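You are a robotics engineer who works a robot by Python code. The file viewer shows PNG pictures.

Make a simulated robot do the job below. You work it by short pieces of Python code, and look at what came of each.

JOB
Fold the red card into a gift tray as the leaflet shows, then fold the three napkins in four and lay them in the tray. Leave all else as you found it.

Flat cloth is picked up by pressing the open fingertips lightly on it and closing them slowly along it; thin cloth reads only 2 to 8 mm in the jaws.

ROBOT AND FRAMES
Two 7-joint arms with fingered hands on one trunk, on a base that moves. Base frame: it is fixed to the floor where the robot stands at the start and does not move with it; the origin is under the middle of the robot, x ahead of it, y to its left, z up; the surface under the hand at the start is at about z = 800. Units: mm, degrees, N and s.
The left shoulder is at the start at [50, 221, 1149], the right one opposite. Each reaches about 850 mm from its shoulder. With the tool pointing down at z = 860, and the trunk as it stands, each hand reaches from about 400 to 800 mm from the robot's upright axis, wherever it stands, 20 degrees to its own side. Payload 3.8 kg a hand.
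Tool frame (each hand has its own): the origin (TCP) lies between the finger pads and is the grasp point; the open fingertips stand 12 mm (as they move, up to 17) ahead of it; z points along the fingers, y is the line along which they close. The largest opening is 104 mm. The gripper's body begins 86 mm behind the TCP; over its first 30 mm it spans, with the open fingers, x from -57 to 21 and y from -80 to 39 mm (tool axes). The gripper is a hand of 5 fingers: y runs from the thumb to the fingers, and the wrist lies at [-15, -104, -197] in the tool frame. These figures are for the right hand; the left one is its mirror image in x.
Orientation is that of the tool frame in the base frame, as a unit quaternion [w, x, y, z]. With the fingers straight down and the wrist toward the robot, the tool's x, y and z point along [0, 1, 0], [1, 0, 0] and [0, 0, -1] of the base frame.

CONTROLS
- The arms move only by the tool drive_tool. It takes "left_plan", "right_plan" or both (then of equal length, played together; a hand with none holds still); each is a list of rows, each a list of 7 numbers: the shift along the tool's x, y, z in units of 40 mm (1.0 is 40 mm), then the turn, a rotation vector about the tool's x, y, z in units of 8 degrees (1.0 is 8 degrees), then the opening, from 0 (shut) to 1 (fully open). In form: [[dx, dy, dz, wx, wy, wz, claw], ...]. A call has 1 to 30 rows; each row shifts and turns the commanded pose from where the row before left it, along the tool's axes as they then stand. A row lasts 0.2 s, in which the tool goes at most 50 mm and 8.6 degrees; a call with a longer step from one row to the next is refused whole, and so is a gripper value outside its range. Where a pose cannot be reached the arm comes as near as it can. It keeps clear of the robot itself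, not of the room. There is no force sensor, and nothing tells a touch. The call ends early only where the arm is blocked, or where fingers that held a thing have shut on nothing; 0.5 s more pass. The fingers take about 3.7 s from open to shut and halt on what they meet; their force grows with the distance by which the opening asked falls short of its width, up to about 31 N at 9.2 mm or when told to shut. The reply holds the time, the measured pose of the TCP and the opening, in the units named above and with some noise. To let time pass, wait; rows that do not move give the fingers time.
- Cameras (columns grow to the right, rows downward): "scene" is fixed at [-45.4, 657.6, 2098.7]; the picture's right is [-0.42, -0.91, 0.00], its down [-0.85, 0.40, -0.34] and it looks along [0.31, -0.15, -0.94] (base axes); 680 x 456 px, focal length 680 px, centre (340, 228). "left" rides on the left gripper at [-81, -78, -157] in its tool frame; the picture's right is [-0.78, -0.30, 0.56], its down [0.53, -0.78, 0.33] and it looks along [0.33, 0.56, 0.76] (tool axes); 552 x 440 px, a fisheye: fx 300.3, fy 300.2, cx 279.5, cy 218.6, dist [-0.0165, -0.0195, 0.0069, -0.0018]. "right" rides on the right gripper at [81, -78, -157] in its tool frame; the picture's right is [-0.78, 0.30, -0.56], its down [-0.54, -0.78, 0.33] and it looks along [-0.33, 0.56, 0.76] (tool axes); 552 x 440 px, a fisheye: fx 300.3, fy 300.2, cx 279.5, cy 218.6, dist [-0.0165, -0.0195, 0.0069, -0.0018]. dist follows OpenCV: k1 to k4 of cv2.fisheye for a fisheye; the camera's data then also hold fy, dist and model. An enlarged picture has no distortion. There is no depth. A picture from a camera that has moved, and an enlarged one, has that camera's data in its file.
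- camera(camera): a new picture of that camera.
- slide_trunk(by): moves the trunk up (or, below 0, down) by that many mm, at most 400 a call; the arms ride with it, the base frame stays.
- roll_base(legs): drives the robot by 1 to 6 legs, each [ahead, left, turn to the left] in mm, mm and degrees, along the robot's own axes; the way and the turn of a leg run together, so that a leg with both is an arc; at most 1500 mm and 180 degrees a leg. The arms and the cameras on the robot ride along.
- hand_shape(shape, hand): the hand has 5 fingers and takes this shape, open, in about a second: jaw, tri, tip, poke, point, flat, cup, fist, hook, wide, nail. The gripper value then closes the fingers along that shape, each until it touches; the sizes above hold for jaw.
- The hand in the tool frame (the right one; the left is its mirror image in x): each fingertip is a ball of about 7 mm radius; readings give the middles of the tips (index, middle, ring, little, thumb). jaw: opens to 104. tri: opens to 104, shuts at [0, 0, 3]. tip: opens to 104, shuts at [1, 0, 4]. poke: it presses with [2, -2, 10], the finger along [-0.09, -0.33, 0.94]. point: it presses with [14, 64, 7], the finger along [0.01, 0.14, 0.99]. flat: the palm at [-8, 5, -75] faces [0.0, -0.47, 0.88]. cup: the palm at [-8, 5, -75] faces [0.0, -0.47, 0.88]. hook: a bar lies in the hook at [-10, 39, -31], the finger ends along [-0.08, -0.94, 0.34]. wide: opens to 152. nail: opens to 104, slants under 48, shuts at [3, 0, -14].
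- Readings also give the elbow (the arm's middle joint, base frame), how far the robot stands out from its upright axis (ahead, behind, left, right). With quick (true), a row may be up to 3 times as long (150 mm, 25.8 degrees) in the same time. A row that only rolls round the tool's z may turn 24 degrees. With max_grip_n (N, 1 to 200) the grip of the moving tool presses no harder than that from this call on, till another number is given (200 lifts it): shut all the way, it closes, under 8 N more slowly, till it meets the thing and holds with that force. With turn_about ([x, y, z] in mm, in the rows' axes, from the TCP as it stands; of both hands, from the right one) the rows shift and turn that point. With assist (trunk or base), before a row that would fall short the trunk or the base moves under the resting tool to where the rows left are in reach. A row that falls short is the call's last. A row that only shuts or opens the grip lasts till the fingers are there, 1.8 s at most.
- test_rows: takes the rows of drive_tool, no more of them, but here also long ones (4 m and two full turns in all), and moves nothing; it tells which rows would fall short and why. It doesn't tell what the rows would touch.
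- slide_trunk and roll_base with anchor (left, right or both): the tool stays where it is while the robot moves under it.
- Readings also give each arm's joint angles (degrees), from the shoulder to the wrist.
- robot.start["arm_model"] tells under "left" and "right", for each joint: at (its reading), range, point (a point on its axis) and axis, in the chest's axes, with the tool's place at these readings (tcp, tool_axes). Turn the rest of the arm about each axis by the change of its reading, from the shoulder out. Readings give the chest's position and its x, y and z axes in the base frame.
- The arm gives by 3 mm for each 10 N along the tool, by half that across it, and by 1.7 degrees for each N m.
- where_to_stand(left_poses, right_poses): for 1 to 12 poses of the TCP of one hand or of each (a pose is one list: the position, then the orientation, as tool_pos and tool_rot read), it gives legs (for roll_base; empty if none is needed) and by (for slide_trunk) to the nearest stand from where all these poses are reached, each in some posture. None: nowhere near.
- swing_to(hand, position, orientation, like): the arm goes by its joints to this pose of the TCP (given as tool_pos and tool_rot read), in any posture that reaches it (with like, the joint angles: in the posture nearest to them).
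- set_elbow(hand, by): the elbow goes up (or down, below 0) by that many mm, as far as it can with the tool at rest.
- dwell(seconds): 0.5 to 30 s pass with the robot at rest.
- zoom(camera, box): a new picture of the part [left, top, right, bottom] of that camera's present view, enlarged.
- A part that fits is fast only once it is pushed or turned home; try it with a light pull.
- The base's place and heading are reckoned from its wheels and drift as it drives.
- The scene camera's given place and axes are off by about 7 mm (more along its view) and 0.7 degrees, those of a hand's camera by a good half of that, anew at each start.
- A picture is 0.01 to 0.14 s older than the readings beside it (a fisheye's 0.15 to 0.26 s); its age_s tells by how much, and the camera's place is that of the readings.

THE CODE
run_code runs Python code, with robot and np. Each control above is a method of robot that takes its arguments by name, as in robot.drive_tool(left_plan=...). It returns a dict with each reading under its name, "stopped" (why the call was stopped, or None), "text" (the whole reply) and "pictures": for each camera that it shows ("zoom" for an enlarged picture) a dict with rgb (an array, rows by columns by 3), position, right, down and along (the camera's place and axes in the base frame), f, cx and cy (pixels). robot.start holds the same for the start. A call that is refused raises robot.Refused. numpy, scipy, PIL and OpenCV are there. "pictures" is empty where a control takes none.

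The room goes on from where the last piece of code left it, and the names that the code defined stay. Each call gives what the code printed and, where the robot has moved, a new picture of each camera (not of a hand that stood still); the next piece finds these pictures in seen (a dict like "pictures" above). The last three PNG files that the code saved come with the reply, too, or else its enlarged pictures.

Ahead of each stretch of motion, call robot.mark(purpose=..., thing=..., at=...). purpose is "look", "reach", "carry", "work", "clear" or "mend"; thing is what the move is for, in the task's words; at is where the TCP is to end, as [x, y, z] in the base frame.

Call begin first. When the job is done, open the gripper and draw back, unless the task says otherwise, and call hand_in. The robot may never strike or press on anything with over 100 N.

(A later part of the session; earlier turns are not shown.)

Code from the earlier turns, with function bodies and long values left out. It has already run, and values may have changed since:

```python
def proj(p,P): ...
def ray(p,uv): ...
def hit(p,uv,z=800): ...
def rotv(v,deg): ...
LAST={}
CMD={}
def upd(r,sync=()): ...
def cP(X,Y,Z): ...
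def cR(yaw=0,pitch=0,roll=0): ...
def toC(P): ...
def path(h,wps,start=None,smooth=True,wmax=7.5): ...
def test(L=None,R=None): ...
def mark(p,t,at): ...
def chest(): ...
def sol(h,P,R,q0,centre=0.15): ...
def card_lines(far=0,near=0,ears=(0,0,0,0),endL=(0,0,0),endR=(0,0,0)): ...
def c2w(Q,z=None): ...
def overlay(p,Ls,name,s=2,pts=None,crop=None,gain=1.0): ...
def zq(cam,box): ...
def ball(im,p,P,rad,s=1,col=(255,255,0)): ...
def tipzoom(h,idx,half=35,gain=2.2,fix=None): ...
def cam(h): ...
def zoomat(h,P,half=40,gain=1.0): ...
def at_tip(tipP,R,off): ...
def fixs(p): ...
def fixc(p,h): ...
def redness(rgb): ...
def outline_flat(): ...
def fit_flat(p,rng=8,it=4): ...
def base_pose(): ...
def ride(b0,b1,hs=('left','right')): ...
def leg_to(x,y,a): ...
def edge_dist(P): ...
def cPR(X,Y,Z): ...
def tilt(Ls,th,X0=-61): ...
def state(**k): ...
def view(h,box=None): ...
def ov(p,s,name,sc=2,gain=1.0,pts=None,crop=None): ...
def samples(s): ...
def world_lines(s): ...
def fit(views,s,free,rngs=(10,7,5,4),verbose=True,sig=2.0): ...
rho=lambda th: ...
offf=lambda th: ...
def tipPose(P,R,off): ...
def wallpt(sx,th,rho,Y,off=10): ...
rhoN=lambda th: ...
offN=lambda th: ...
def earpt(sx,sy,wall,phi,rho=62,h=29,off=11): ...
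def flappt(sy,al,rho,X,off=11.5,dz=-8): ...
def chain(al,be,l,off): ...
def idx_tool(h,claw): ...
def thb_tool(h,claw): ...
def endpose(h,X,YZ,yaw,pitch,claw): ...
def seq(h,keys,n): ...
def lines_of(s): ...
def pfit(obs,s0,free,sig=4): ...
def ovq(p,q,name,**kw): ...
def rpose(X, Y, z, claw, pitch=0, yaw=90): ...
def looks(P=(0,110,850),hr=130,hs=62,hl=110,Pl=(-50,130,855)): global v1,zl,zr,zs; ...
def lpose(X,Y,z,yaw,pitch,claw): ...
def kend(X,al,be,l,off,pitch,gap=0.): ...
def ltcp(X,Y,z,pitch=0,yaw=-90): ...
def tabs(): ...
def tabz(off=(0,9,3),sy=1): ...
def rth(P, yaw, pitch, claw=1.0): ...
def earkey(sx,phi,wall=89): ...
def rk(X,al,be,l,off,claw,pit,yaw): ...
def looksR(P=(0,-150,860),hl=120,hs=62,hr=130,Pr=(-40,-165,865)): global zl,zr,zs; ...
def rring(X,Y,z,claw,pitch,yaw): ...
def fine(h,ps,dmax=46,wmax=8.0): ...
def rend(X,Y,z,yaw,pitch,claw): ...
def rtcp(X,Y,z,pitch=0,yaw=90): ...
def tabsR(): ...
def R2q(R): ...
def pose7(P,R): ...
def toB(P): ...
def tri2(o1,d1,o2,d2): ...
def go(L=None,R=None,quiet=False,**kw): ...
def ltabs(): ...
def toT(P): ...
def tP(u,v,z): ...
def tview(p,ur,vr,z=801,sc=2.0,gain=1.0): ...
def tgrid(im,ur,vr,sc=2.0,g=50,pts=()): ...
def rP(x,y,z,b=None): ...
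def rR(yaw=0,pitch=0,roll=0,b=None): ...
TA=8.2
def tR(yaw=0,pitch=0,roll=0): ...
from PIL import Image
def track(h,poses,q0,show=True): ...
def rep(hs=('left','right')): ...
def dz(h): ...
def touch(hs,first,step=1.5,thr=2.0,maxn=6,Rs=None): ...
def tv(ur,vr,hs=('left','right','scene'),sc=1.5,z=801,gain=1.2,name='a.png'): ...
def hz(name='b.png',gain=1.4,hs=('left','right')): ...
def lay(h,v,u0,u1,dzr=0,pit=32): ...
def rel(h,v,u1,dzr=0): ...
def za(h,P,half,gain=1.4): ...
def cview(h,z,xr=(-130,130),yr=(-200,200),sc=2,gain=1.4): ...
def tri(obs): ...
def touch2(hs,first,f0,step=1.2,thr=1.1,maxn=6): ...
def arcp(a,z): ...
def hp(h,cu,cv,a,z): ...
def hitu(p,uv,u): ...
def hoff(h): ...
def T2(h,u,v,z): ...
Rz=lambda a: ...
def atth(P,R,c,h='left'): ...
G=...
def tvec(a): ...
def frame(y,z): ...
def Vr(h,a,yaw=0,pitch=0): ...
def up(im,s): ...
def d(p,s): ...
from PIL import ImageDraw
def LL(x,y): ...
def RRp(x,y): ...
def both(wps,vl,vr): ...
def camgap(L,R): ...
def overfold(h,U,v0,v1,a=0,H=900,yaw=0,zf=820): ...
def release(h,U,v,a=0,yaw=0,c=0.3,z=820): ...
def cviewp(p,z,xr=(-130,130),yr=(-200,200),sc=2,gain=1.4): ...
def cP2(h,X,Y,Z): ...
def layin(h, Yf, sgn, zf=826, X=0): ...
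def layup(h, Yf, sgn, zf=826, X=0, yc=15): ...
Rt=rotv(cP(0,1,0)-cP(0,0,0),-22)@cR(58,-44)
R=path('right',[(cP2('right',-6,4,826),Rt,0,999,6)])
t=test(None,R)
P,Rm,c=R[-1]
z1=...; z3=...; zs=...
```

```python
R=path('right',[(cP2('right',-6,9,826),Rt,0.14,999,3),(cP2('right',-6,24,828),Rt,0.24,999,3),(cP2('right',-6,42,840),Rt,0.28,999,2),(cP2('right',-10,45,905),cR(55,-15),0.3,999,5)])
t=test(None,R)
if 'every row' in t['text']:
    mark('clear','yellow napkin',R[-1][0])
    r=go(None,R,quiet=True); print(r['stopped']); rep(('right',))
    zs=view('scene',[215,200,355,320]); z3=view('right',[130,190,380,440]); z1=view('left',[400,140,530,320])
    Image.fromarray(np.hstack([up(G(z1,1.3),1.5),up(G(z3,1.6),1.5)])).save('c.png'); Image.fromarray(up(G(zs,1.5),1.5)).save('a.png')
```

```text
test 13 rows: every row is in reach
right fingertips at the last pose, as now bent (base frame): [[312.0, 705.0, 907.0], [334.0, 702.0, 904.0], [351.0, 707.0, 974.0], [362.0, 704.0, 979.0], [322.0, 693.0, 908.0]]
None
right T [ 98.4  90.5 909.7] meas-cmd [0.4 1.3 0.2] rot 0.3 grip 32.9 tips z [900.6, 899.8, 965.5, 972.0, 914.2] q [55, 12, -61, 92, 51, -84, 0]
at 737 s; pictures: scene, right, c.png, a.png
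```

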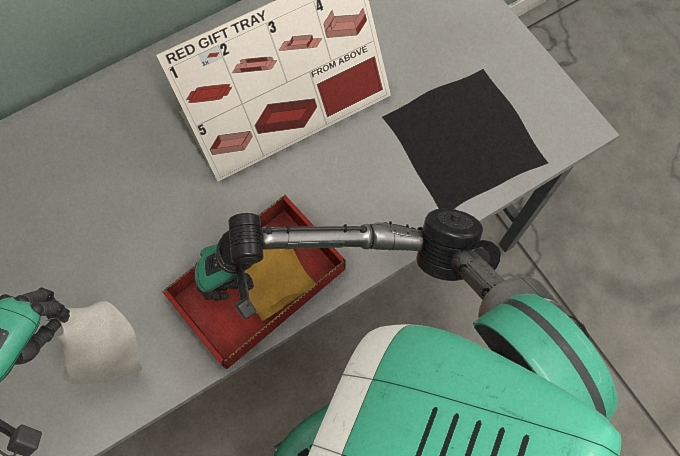

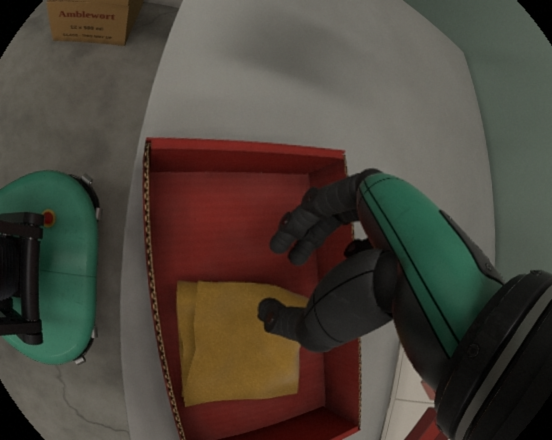

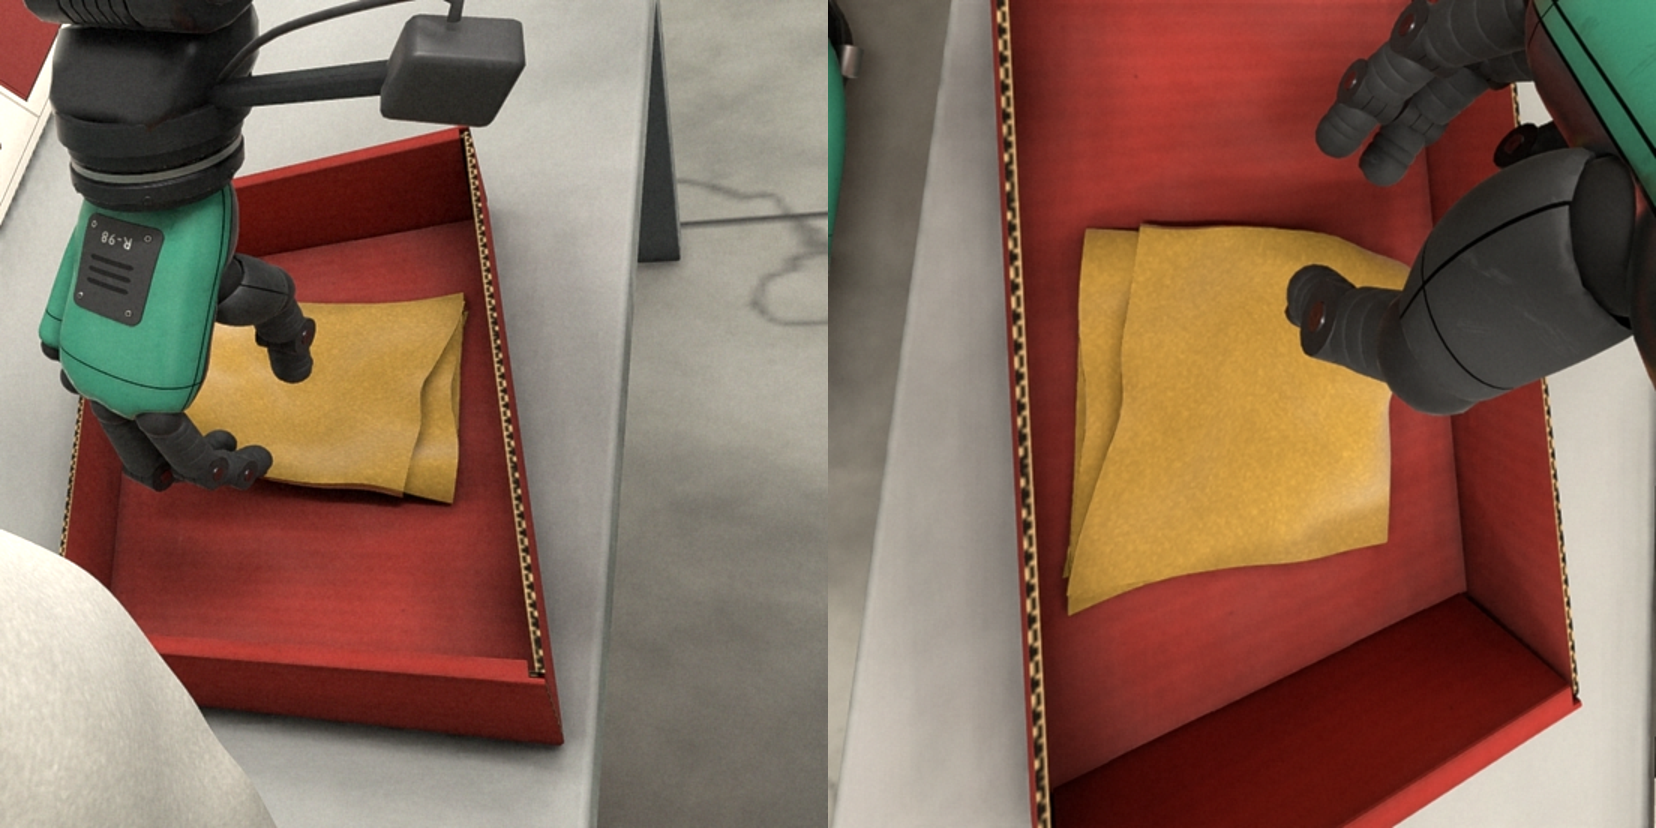

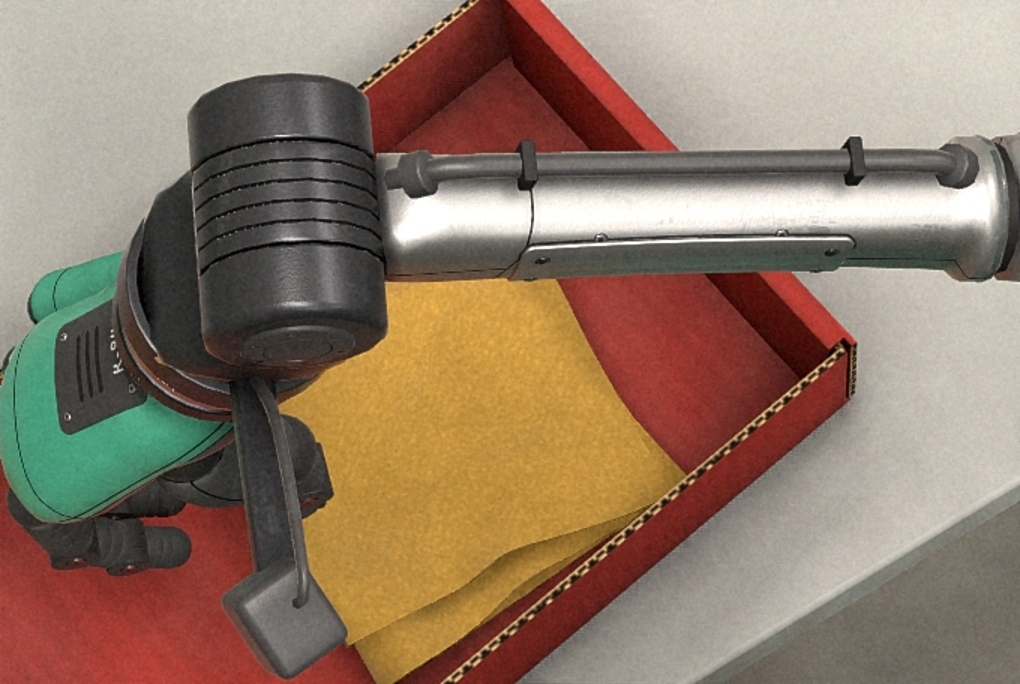

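```python
mark('mend','white napkin, take it to the free table',CMD['left'][0])
r=robot.roll_base(legs=[leg_to(*np.r_[tP(-440,330,0)[:2],TA])],anchor='both'); upd(r,('left','right')); print(r['stopped'],base_pose(),toT(np.r_[base_pose()[:2],0])); rep()
RRr=frame([0.707,-0.707,-0.25],[0.683,0.683,0.05])
R=path('right',[(tP(70,100,950),tR(55,5),0.3,999,3),(tP(20,170,985),RRr,0.3,999,12)])
L=path('left',[(tP(100,370,1200),tR(-50,20),0,999,10)])
t=test(L,R)
q=np.array(LAST['right_joint angles'])
for P,Rm,c in R[1::3]+[R[-1]]:
    q,e,m,el=sol('right',P,Rm,q); print(np.round(q).astype(int),round(e,1),toT(el),'wrist',toT(P+Rm@np.array([-15,-104,-197])),'cam',toT(P+Rm@np.array([81,-78,-157])))
```

```text
None [-247.1  866.7    8.6] [-442.9  334.3    0. ]
left T [  96.1  315.3 1204.6] meas-cmd [0. 0. 0.] rot 0.0 grip 3.1 tips z [1204.8, 1204.0, 1264.4, 1268.6, 1202.1] q [88, 34, -61, 98, 76, -60, 13]
right T [100.3  94.4 909.8] meas-cmd [0. 0. 0.] rot 0.0 grip 32.9 tips z [900.7, 900.0, 965.6, 972.1, 914.3] q [54, 41, -44, 78, 72, -82, -41]
test 21 rows: every row is in reach
left fingertips at the last pose, as now bent (base frame): [[286.0, 967.0, 1200.0], [297.0, 980.0, 1199.0], [282.0, 1015.0, 1259.0], [288.0, 1025.0, 1264.0], [283.0, 980.0, 1198.0]]
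right fingertips at the last pose, as now bent (base frame): [[256.0, 759.0, 989.0], [253.0, 761.0, 971.0], [191.0, 734.0, 960.0], [185.0, 732.0, 948.0], [218.0, 784.0, 991.0]]
[ 47  55 -41  93  84 -68 -34] 0.0 [-267.8 -111.8 1104.4] wrist [  37.3    7.6 1141. ] cam [ -30.8   79.3 1099.6]
[ 30  61 -26 101  94 -56 -27] 0.0 [-319.3 -133.1 1095.2] wrist [  -7.5  -29.8 1123.9] cam [ -57.1   63.6 1106.5]
[ 10  56  -7 106  96 -50 -16] 0.0 [-363.6 -125.4 1060.5] wrist [ -44.9  -48.4 1095.2] cam [ -71.4   54.3 1110.5]
[ -4  44   6 112  91 -45  -3] 0.0 [-409.8  -90.  1012.1] wrist [ -86.8  -46.  1061.2] cam [ -87.3   50.5 1107.8]
[-12  31  11 118  83 -38  12] 0.0 [-453.3  -40.3  976.8] wrist [-128.1  -21.7 1028.3] cam [-103.6   54.  1100.1]
[-19  23   8 124  70 -25  35] 0.0 [-490.3   -3.   965.4] wrist [-163.6   22.6 1002.2] cam [-118.9   66.  1089.4]
[-23  10   3 128  37 -19  70] 0.0 [-515.7   62.8  953.1] wrist [-188.3   82.2  987.4] cam [-131.1   86.5 1077.9]
[-24   5   0 129  23 -18  85] 0.0 [-520.9   87.   951.7] wrist [-193.4  104.4  985.4] cam [-134.1   95.2 1074.2]
at 745 s; pictures: scene, right, left
```

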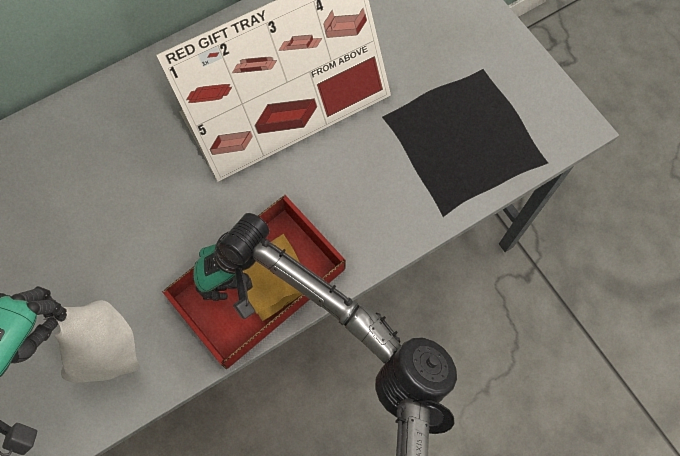

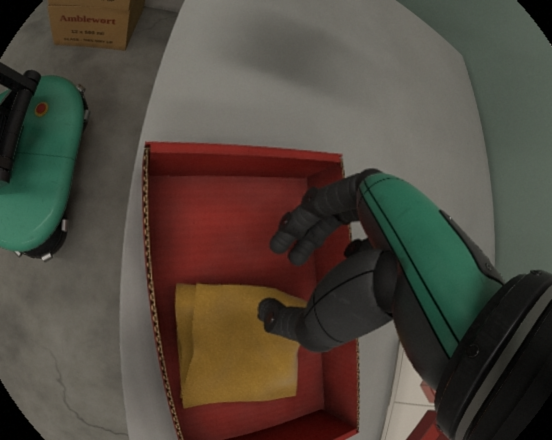

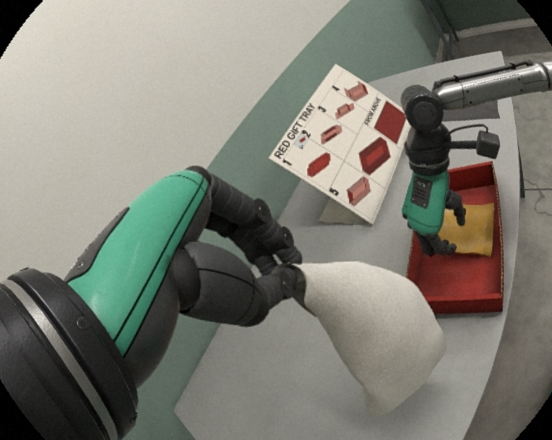

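```python
R=path('right',[(tP(70,100,950),tR(55,5),0.3,999,3),(tP(10,170,985),RRr,0.25,999,12)])
mark('mend','white napkin, free corner',tP(60,260,1000))
r=go(None,R,quiet=True); print(r['stopped']); rep()
pr=view('right'); zs=view('scene',[20,280,170,400]); zl=view('left',[280,240,470,430])
Image.fromarray(np.hstack([up(G(zl,1.1),1.2),up(G(pr,1.3),662/440)[:662]])).save('a.png'); Image.fromarray(up(G(zs,1.2),1.5)).save('c.png')
```

```text
None
left T [  95.9  315.1 1204.9] meas-cmd [-0.1 -0.2  0.3] rot 0.0 grip 3.1 tips z [1205.1, 1204.3, 1264.7, 1268.9, 1202.4] q [88, 34, -61, 98, 76, -60, 13]
right T [  9.4 170.1 985. ] meas-cmd [-0.7  0.   0. ] rot 0.4 grip 27.3 tips z [988.9, 971.7, 959.6, 948.1, 989.8] q [-17, 51, -21, 130, 129, 34, 11]
at 750 s; pictures: scene, right, a.png, c.png
```

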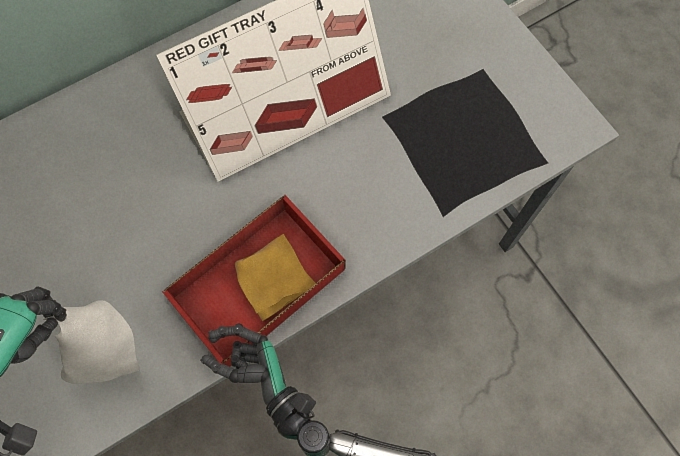

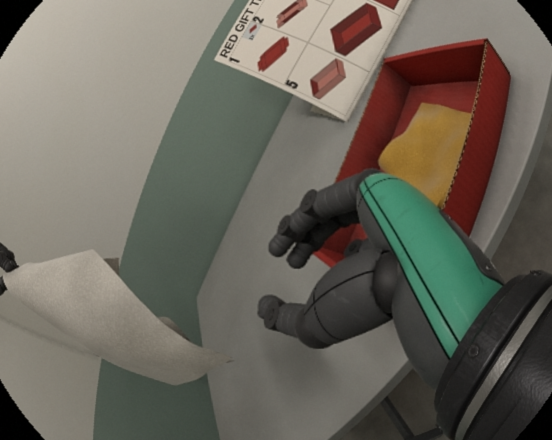

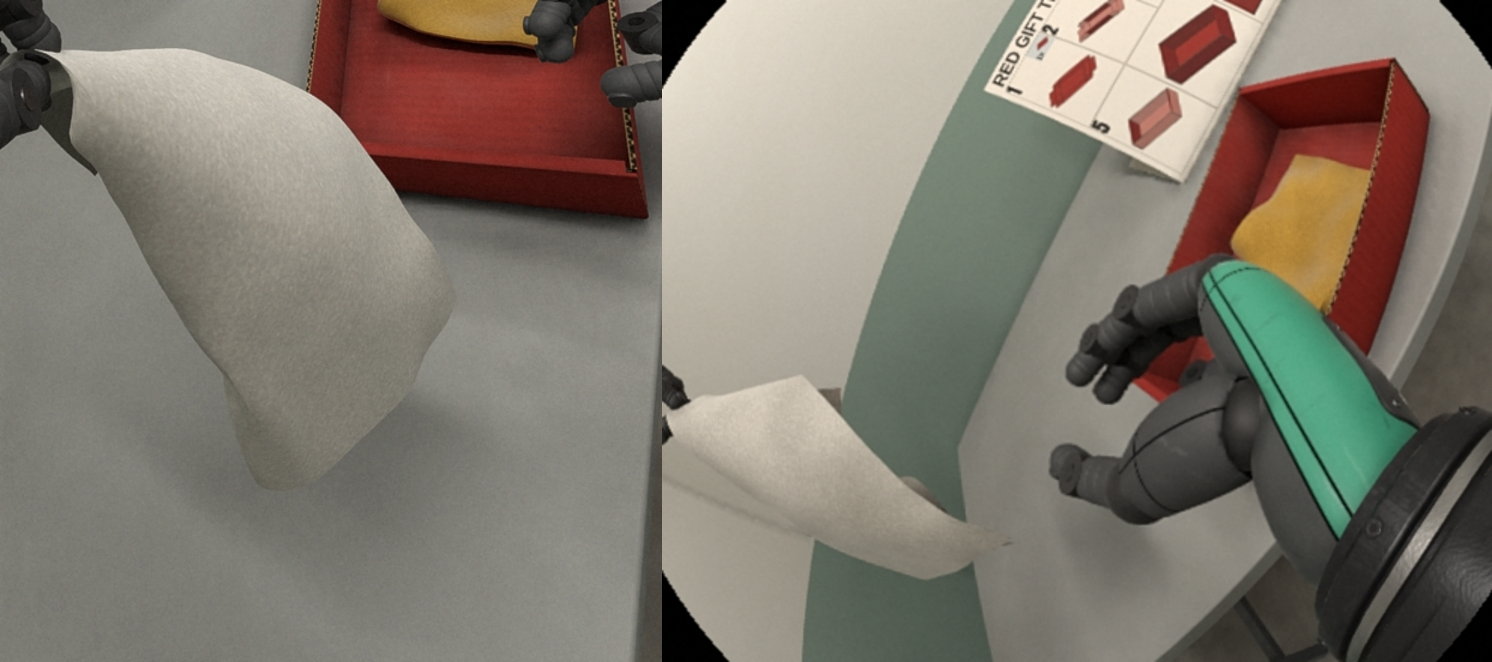

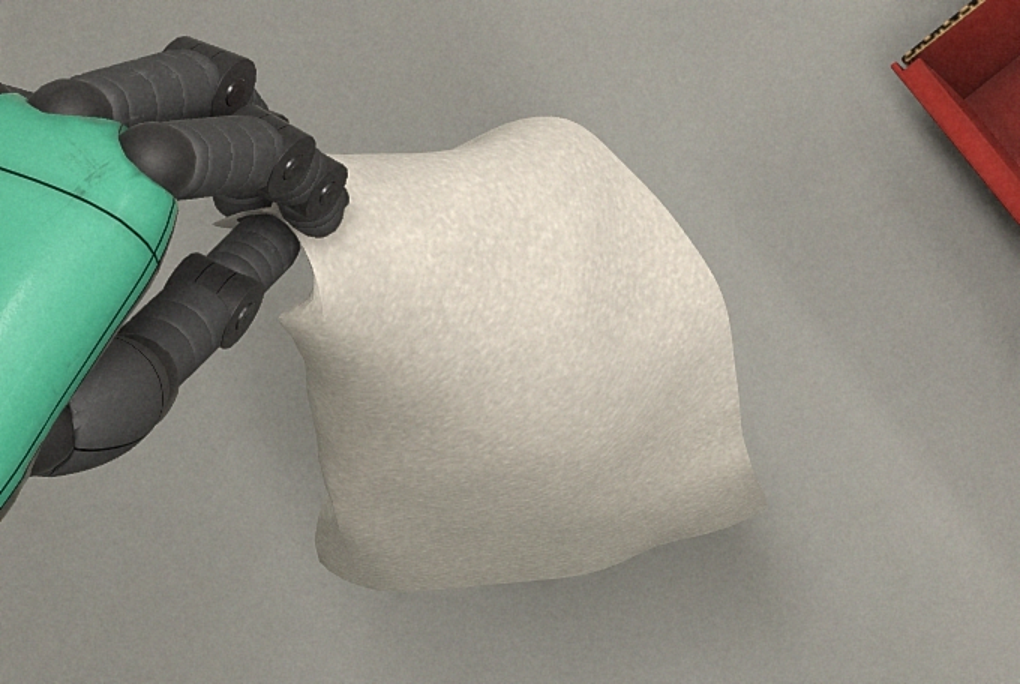

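```python
zr=view('right',[0,190,250,440]); zr2=view('right',[60,225,160,325]); zr3=view('right',[145,300,245,400])
Image.fromarray(up(G(zr,1.5),2)).save('a.png'); Image.fromarray(np.hstack([up(G(zr2,1.6),1.4),up(G(zr3,1.9),1.4)])).save('b.png')
print(toT(zr['position']))
```

```text
[-145.3   86.9 1073.6]
at 750 s; pictures: a.png, b.png
```

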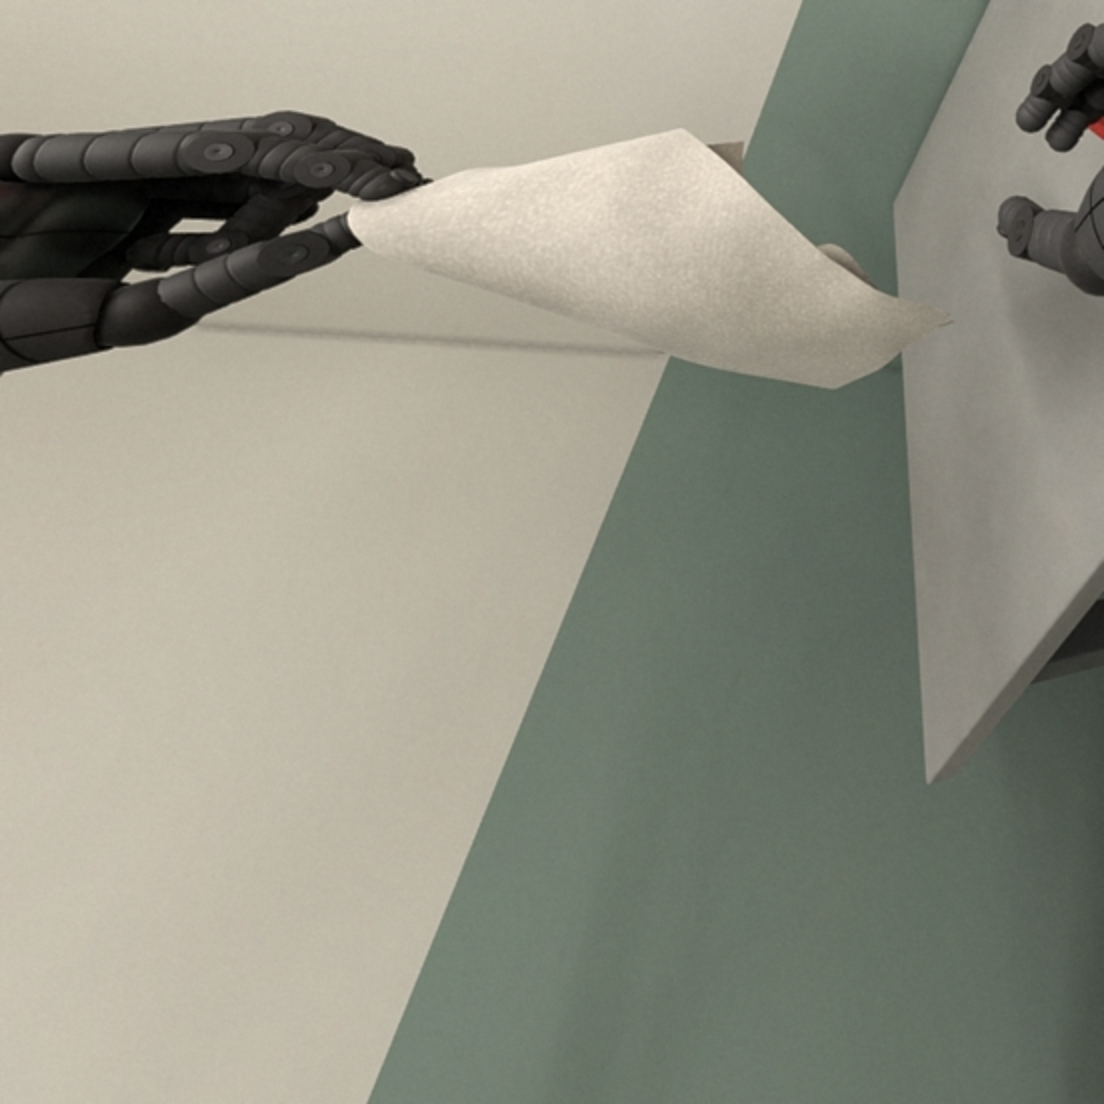

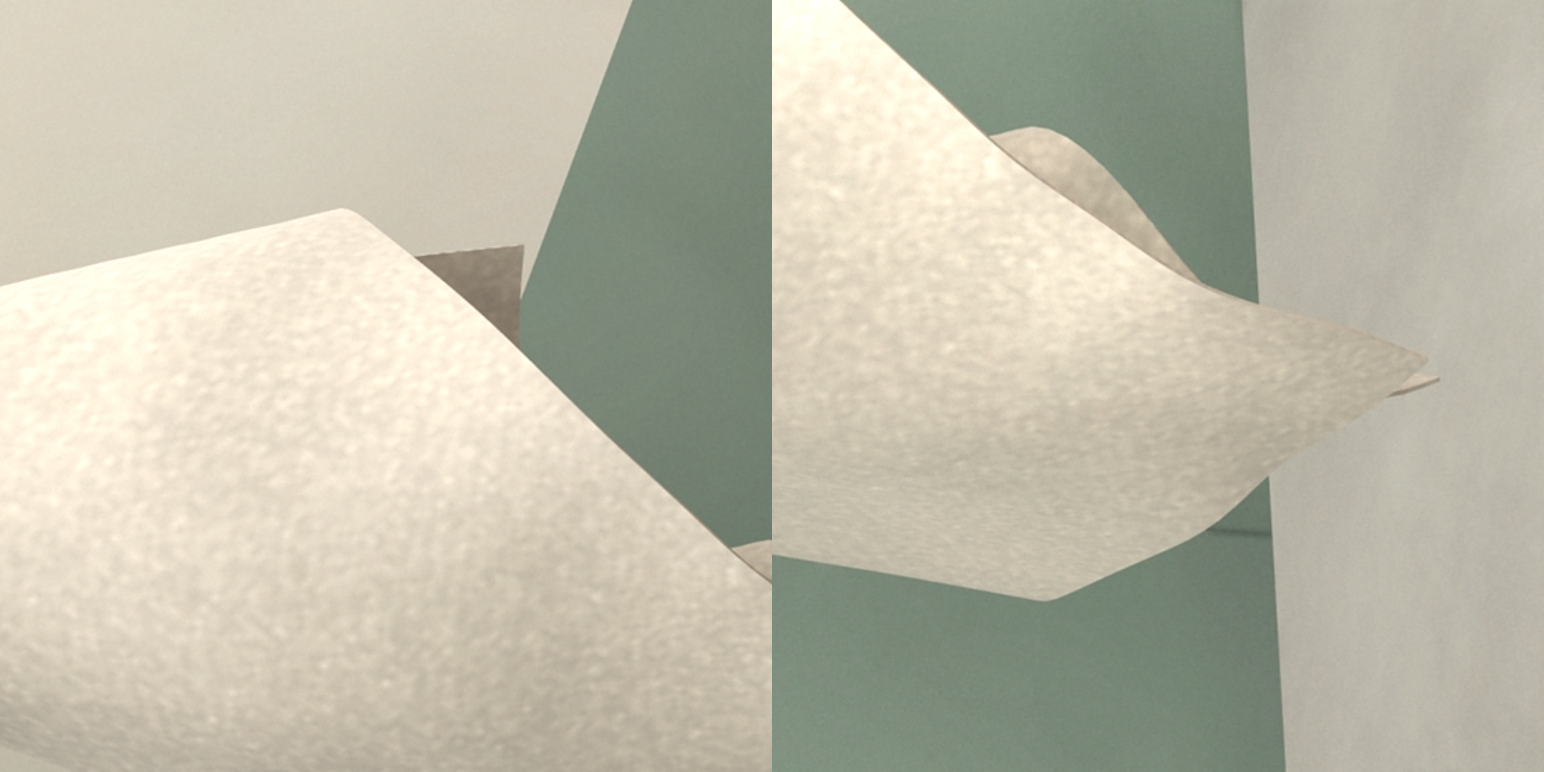

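```python
def ep(p,uv,s,targets,rng=(250,480)):
    dd=ray(p,d(uv,s)); return p['position']+np.outer(np.linspace(*rng,40),dd)
imS=Image.fromarray(up(G(zs,1.2),1.5)); imL=Image.fromarray(up(G(zl,1.1),1.5)); dS=ImageDraw.Draw(imS); dL=ImageDraw.Draw(imL)
for uv,c in [((948,318),'red'),((835,388),'blue'),((685,128),'green'),((742,143),'cyan'),((830,244),'magenta'),((352,215),'orange')]:
    Ps=ep(zr,uv,2,None); dS.line([tuple(x) for x in proj(zs,Ps)*1.5],fill=c); dL.line([tuple(x) for x in proj(zl,Ps)*1.5],fill=c)
imS.save('a.png'); imL.save('b.png')
X,e=tri([(zr,d((948,318),2)),(zs,d((765,505),1.5))]); print('tip',toT(X),e)
X,e=tri([(zr,d((835,388),2)),(zs,d((340,575),1.5))]); print('blue',toT(X),e)
X,e=tri([(zr,d((685,128),2)),(zs,d((570,120),1.5))]); print('green',toT(X),e)
```

```text
tip [ 47.8 283.5 961.1] [0.9, 0.9]
blue [ 86.1 388.6 988.8] [0.6, 0.6]
green [ 122.9  254.5 1113.7] [1.9, 1.9]
at 750 s; pictures: a.png, b.png
```

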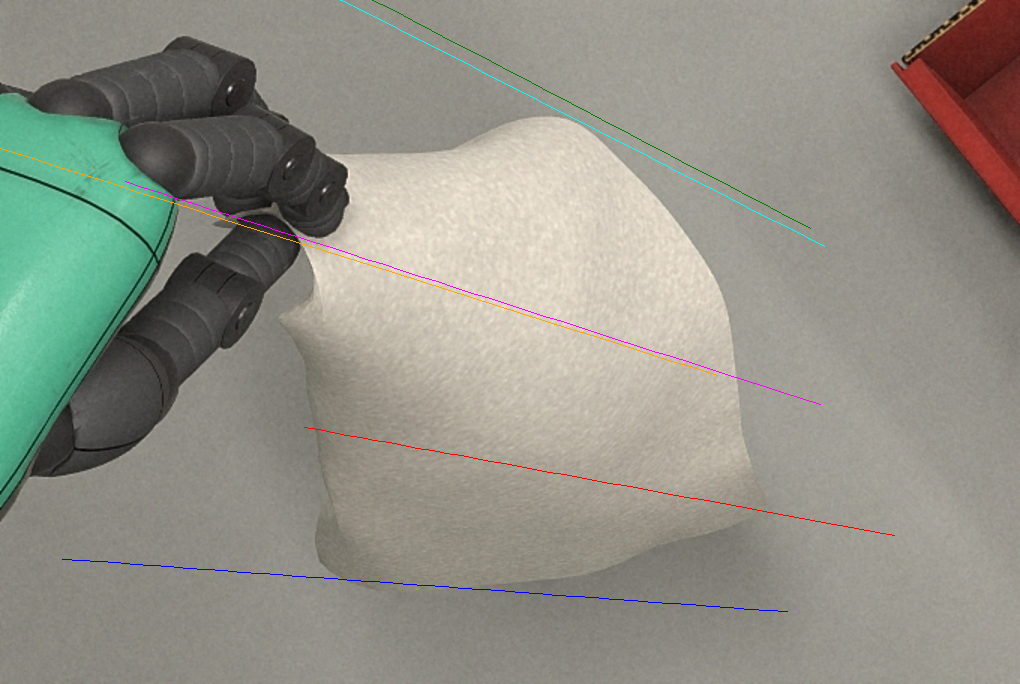

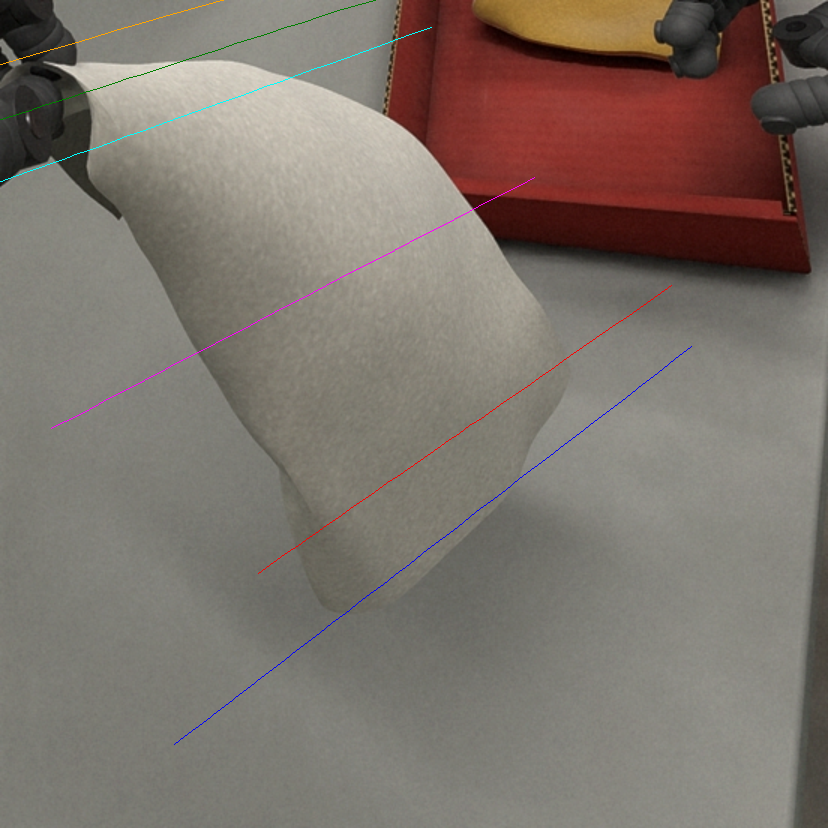

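```python
L=path('left',[(tP(220,328,1125),tR(-50,22),0,999,5),(tP(292,336,1062),tR(-48,25),0,999,4),(tP(258,345,1000),tR(-46,28),0,999,3),(tP(180,370,915),tR(-43,33),0,999,4),(tP(100,397,858),tR(-40,37),0,999,4),(tP(45,416,832),tR(-38,40),0,999,3)])
t=test(L)
P,Rm,c=L[-1]; print('wrist',toT(P+Rm@np.array([15,-104,-197])),'cam',toT(P+Rm@np.array([-81,-78,-157])))
if 'every row' in t['text']:
    mark('mend','white napkin, lay it flat',L[-1][0])
    r=go(L,quiet=True); print(r['stopped']); rep(('left',))
    zs=view('scene',[0,280,200,456]); Image.fromarray(up(G(zs,1.2),1.7)).save('c.png')
    tv((-20,340),(240,500),sc=1.8,z=804,gain=1.1)
```

```text
test 23 rows: every row is in reach
left fingertips at the last pose, as now bent (base frame): [[227.0, 1006.0, 834.0], [235.0, 1021.0, 834.0], [197.0, 1061.0, 878.0], [200.0, 1073.0, 882.0], [223.0, 1018.0, 829.0]]
wrist [-108.3  554.8  916.1] cam [-131.5  451.1  902.1]
None
left T [ 45.3 415.7 832.6] meas-cmd [ 0.3 -0.3  0.6] rot 0.3 grip 3.1 tips z [835.8, 834.6, 879.5, 883.0, 829.2] q [10, 41, -39, 102, 41, -3, -5]
at 755 s; pictures: scene, left, c.png, a.png
```

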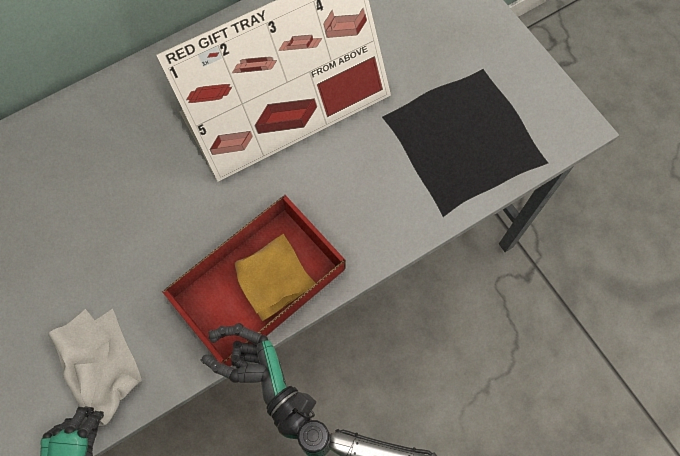

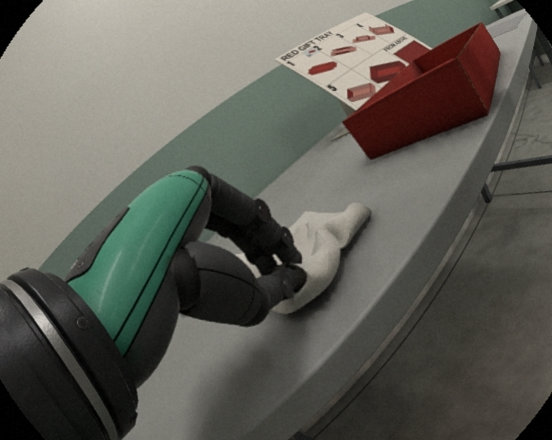

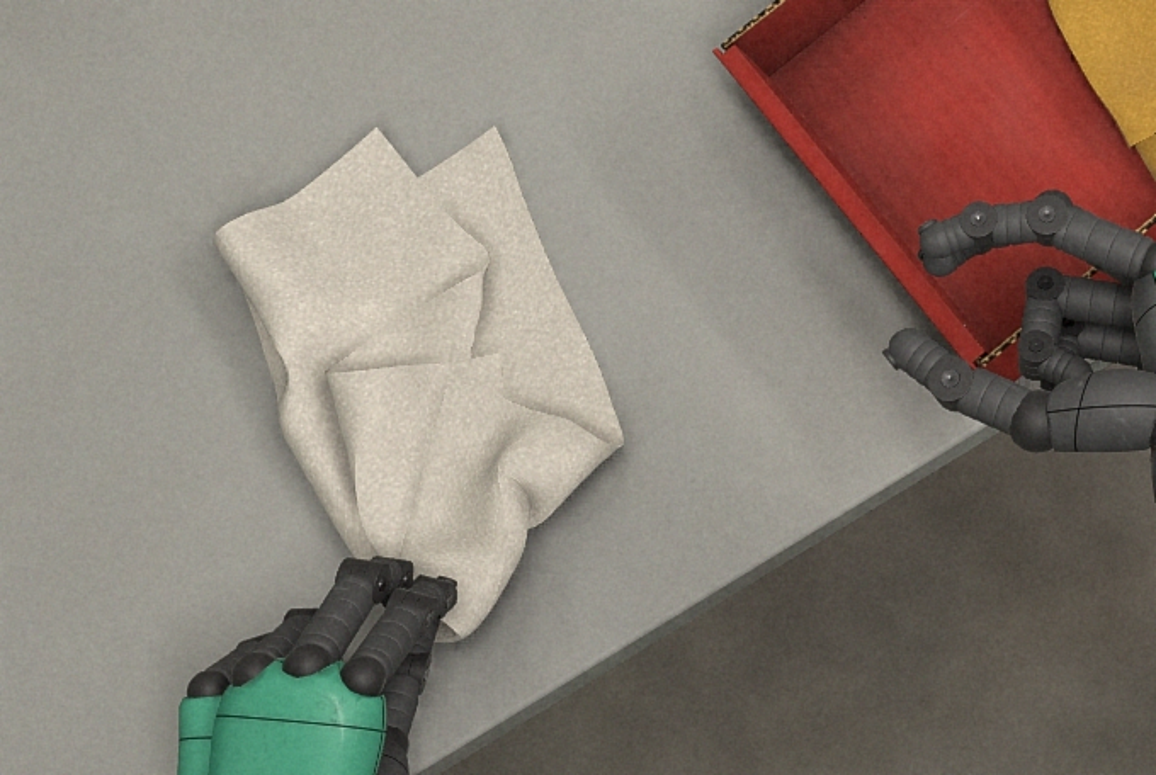

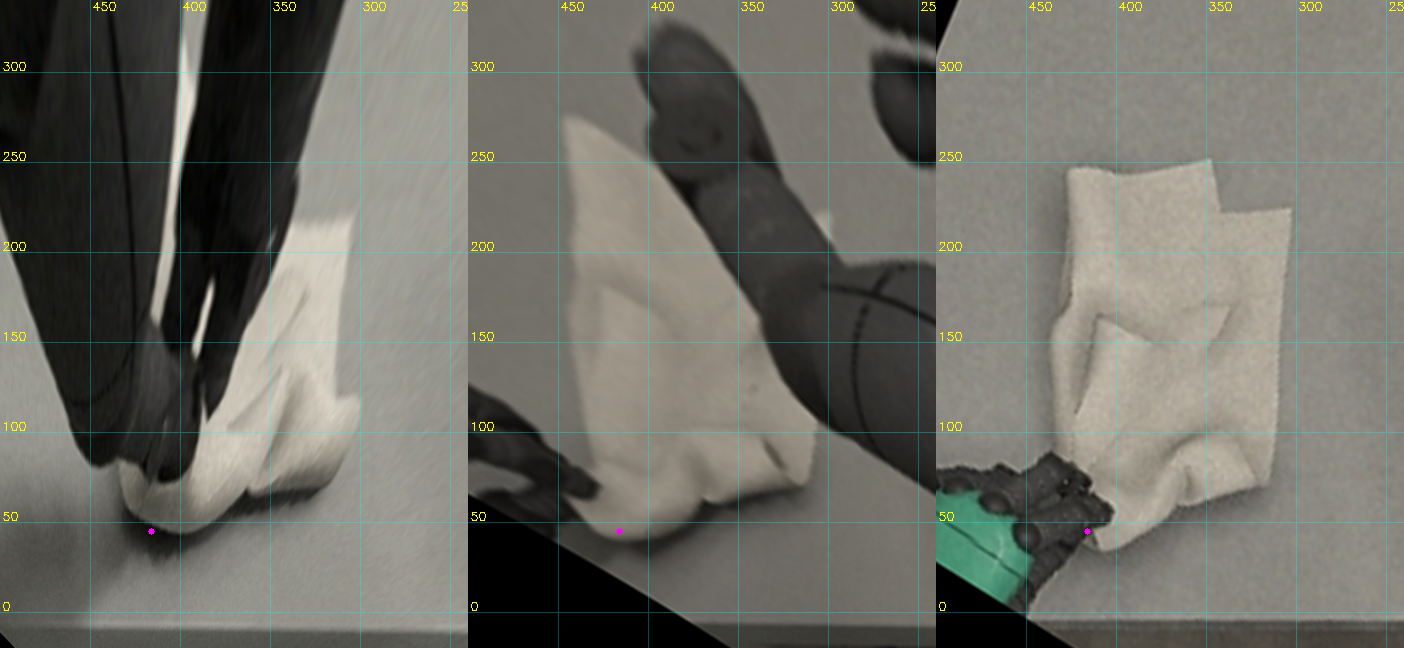

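```python
zs=view('scene',[35,300,165,430]); Image.fromarray(up(G(zs,1.15),2.2)).save('c.png')
zr=view('right',[230,290,350,410]); zl=view('left',[250,185,380,315])
Image.fromarray(np.hstack([up(G(zl,1.5),1.5),up(G(zr,1.7),1.5)])).save('a.png')
```

```text
at 755 s; pictures: c.png, a.png
```

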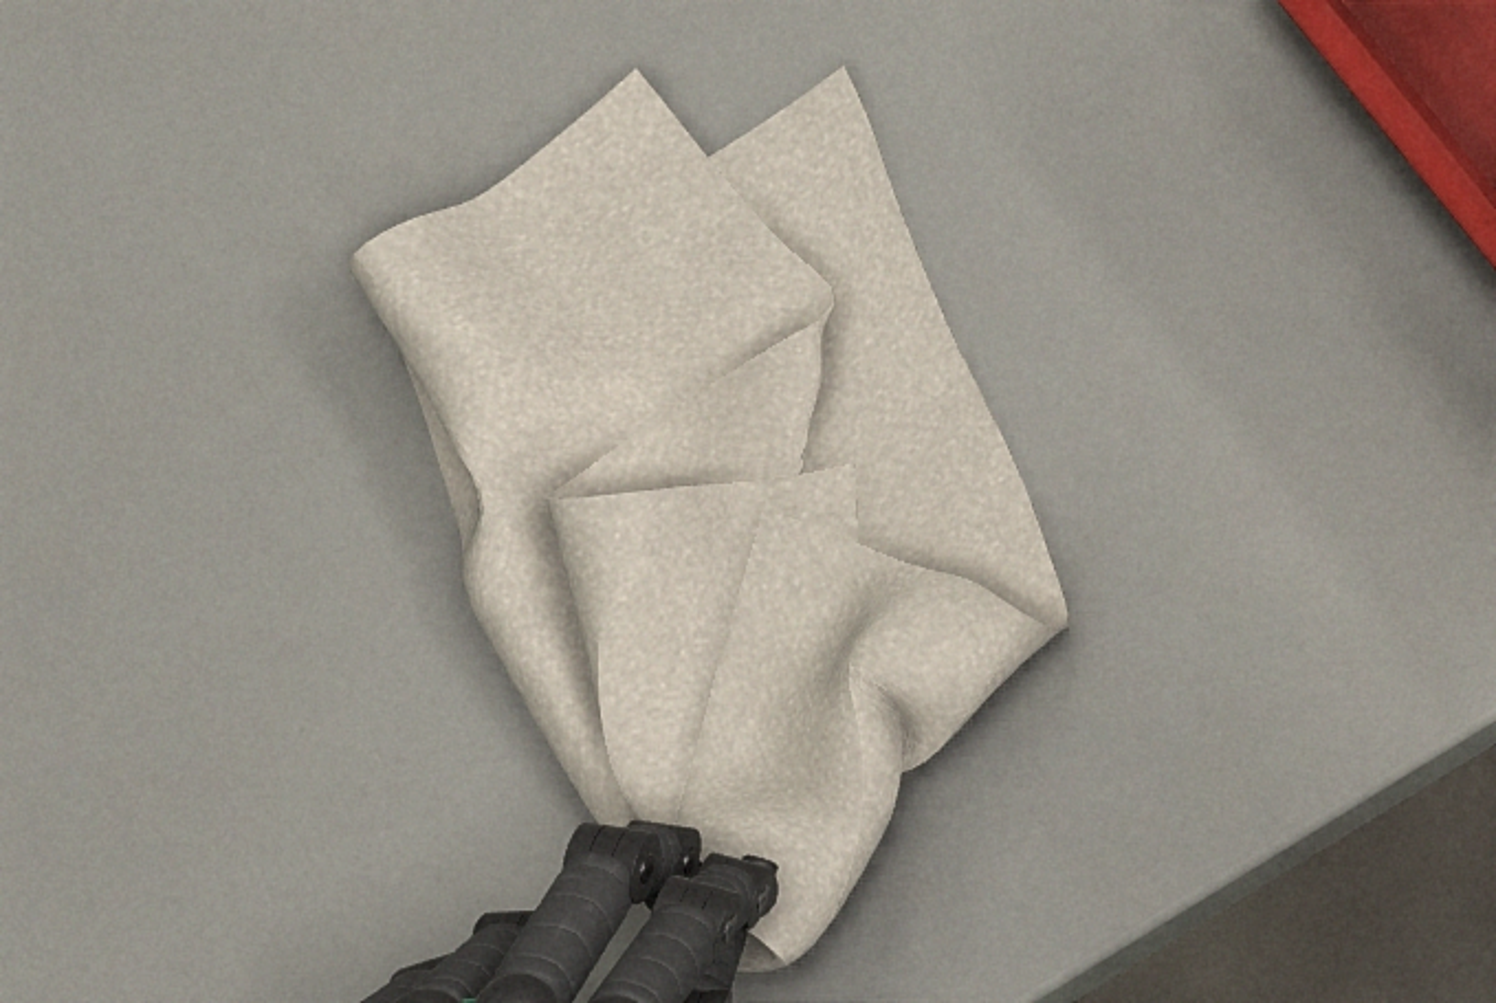

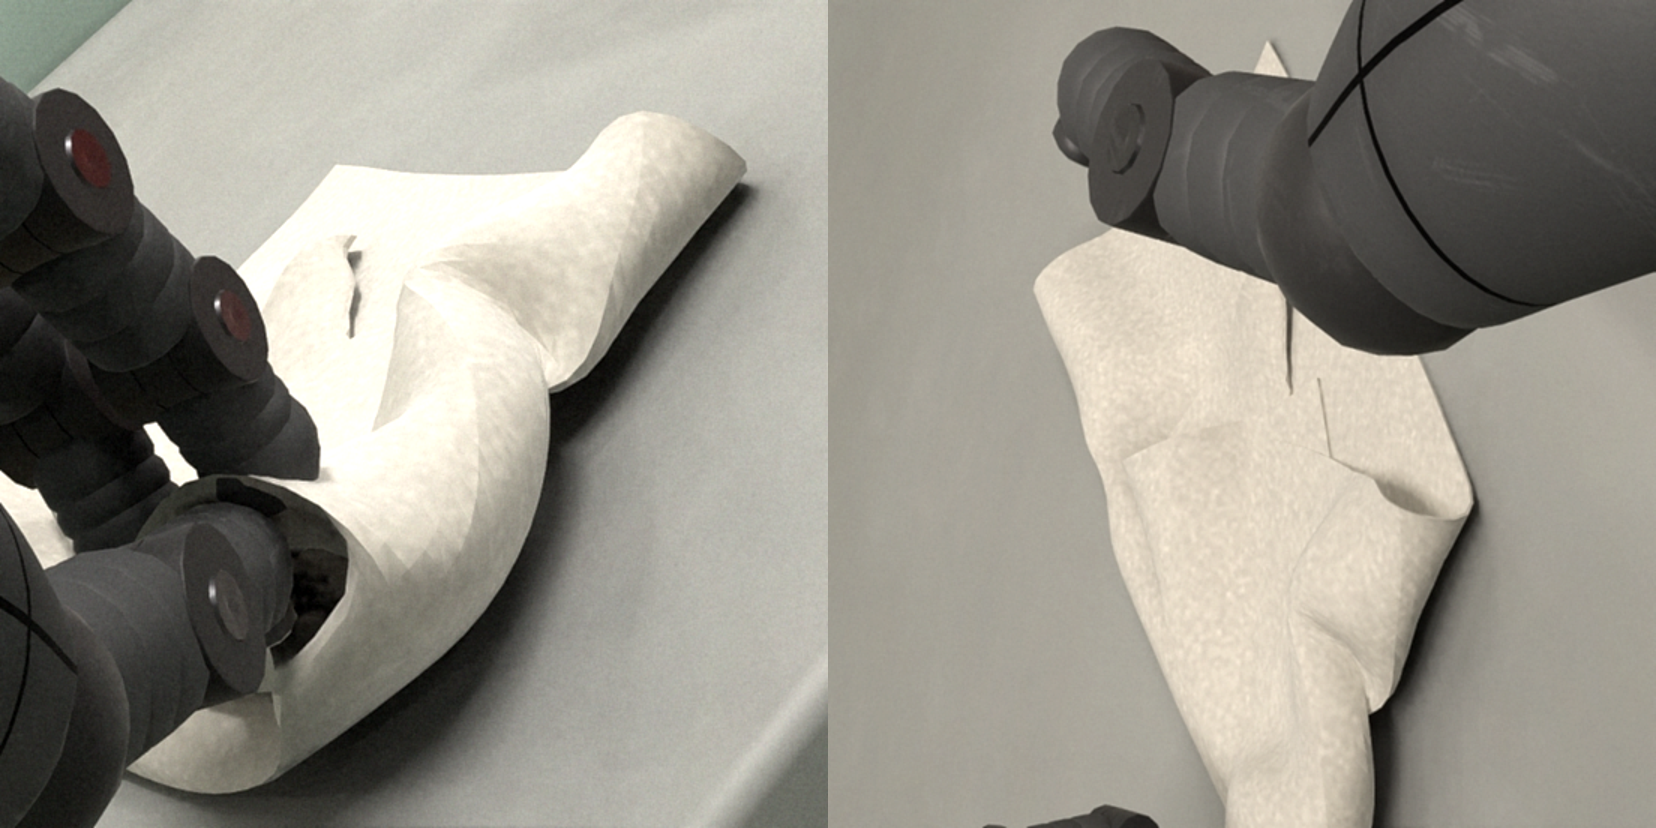

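```python
print(toT(hit(zs,d((845,66),2.2),803)),toT(hit(zs,d((636,68),2.2),805)),toT(hit(zs,d((708,156),2.2),803)),toT(hit(zs,d((832,300),2.2),808)),toT(hit(zs,d((960,350),2.2),803)))
RLr=frame([0.707,0.707,-0.25],[0.683,-0.683,0.0])
L=path('left',[(tP(40,420,833),None,0.2,999,4),(tP(22,436,850),None,0.28,999,2),(tP(5,480,910),tR(-45,45),0.28,999,3),(tP(0,520,960),RLr,0.25,999,10)])
R=path('right',[(T2('right',60,215,975),tR(35,20),0.3,999,10),(T2('right',170,300,900),tR(8,4),0.4,999,6),(T2('right',203,320,850),tR(0,0.3),0.42,999,3),(T2('right',204,321,822),tR(0,0.3),0.42,999,2)])
print(camgap(L,R)); t=test(L,R)
for h,PP in (('left',L),('right',R)):
    q=np.array(LAST[h+'_joint angles'])
    for P,Rm,c in PP[1::3]+[PP[-1]]:
        q,e,m,el=sol(h,P,Rm,q); print(h,np.round(q).astype(int),round(e,1),toT(el))
```

```text
[224.8 302.9 803. ] [251.5 347.3 805. ] [222.2 341.9 803. ] [171.1 330.4 808. ] [144.7 309.9 803. ]
[401, 401, 401, 400, 399, 399, 410, 420, 428, 420, 412, 403, 394, 385, 376, 368, 352, 335, 319, 310, 308, 312, 320, 330, 338, 340, 343]
test 27 rows: right hand would fall short: row 14, 15, 16, 17, 18, 19, 20, 21, 22, 23, 25 (row 14: joint 3, 5 at its end (1 is at the shoulder); short by 3.0 mm and 3.0 degrees; another posture of the arm reaches the last pose; with assist the robot looks for a place from which the rows are in reach)
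left fingertips at the last pose, as now bent (base frame): [[173.0, 1119.0, 965.0], [170.0, 1115.0, 949.0], [106.0, 1144.0, 936.0], [100.0, 1144.0, 925.0], [163.0, 1110.0, 960.0]]
right fingertips at the last pose, as now bent (base frame): [[414.0, 965.0, 822.0], [417.0, 947.0, 822.0], [392.0, 928.0, 882.0], [393.0, 916.0, 888.0], [375.0, 951.0, 823.0]]
left [ 10  42 -40 103  41  -3  -5] 0.0 [-372.4  737.5  997.9]
left [  7  44 -38 106  40  -3  -4] 0.0 [-384.   746.6 1003.5]
left [ 12  65 -45 114  47   8   3] 0.0 [-379.1  811.3 1085. ]
left [ 11  71 -45 115  54  18  14] 0.0 [-385.4  825.  1112. ]
left [  2  71 -39 117  70  24  17] 0.0 [-399.9  825.4 1109.8]
left [ -3  70 -36 119  86  29  20] 0.0 [-411.   823.9 1105.1]
left [ -6  68 -35 123 103  35  22] 0.0 [-418.1  820.8 1098.3]
left [ -5  67 -38 127 119  41  26] 0.0 [-417.7  817.6 1091.6]
left [ -3  67 -41 128 124  44  28] 0.0 [-412.6  817.8 1092.1]
right [ -3  68 -35 130 126  38  16] 0.0 [-402.3 -151.3 1096.9]
right [ 14  77 -48 129 128  31   5] 0.0 [-376.6 -166.4 1142.1]
right [ 45  81 -74 128 139  23 -18] 0.0 [-354.1 -169.5 1171.4]
right [  97   76 -121  126  159   20  -45] 0.0 [-314.3 -162.9 1213.7]
right [ 128   57 -147  123  164   20  -52] 28.0 [-255.  -122.8 1297.3]
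right [ 139   33 -147  122  164   24  -43] 151.7 [-215.4  -28.1 1388.1]
right [ 142   -7 -147  110  164   20    4] 263.1 [-201.2  165.8 1419.8]
right [ 111    0 -147   71   76  -27   88] 8.2 [-126.6  129.8 1285.3]
right [ 72   8 -85  53  39 -55  60] 0.0 [-140.7  103.4 1114.5]
right [ 66   6 -76  50  31 -55  55] 0.0 [-150.4  112.5 1092.6]
at 755 s; pictures: scene
```

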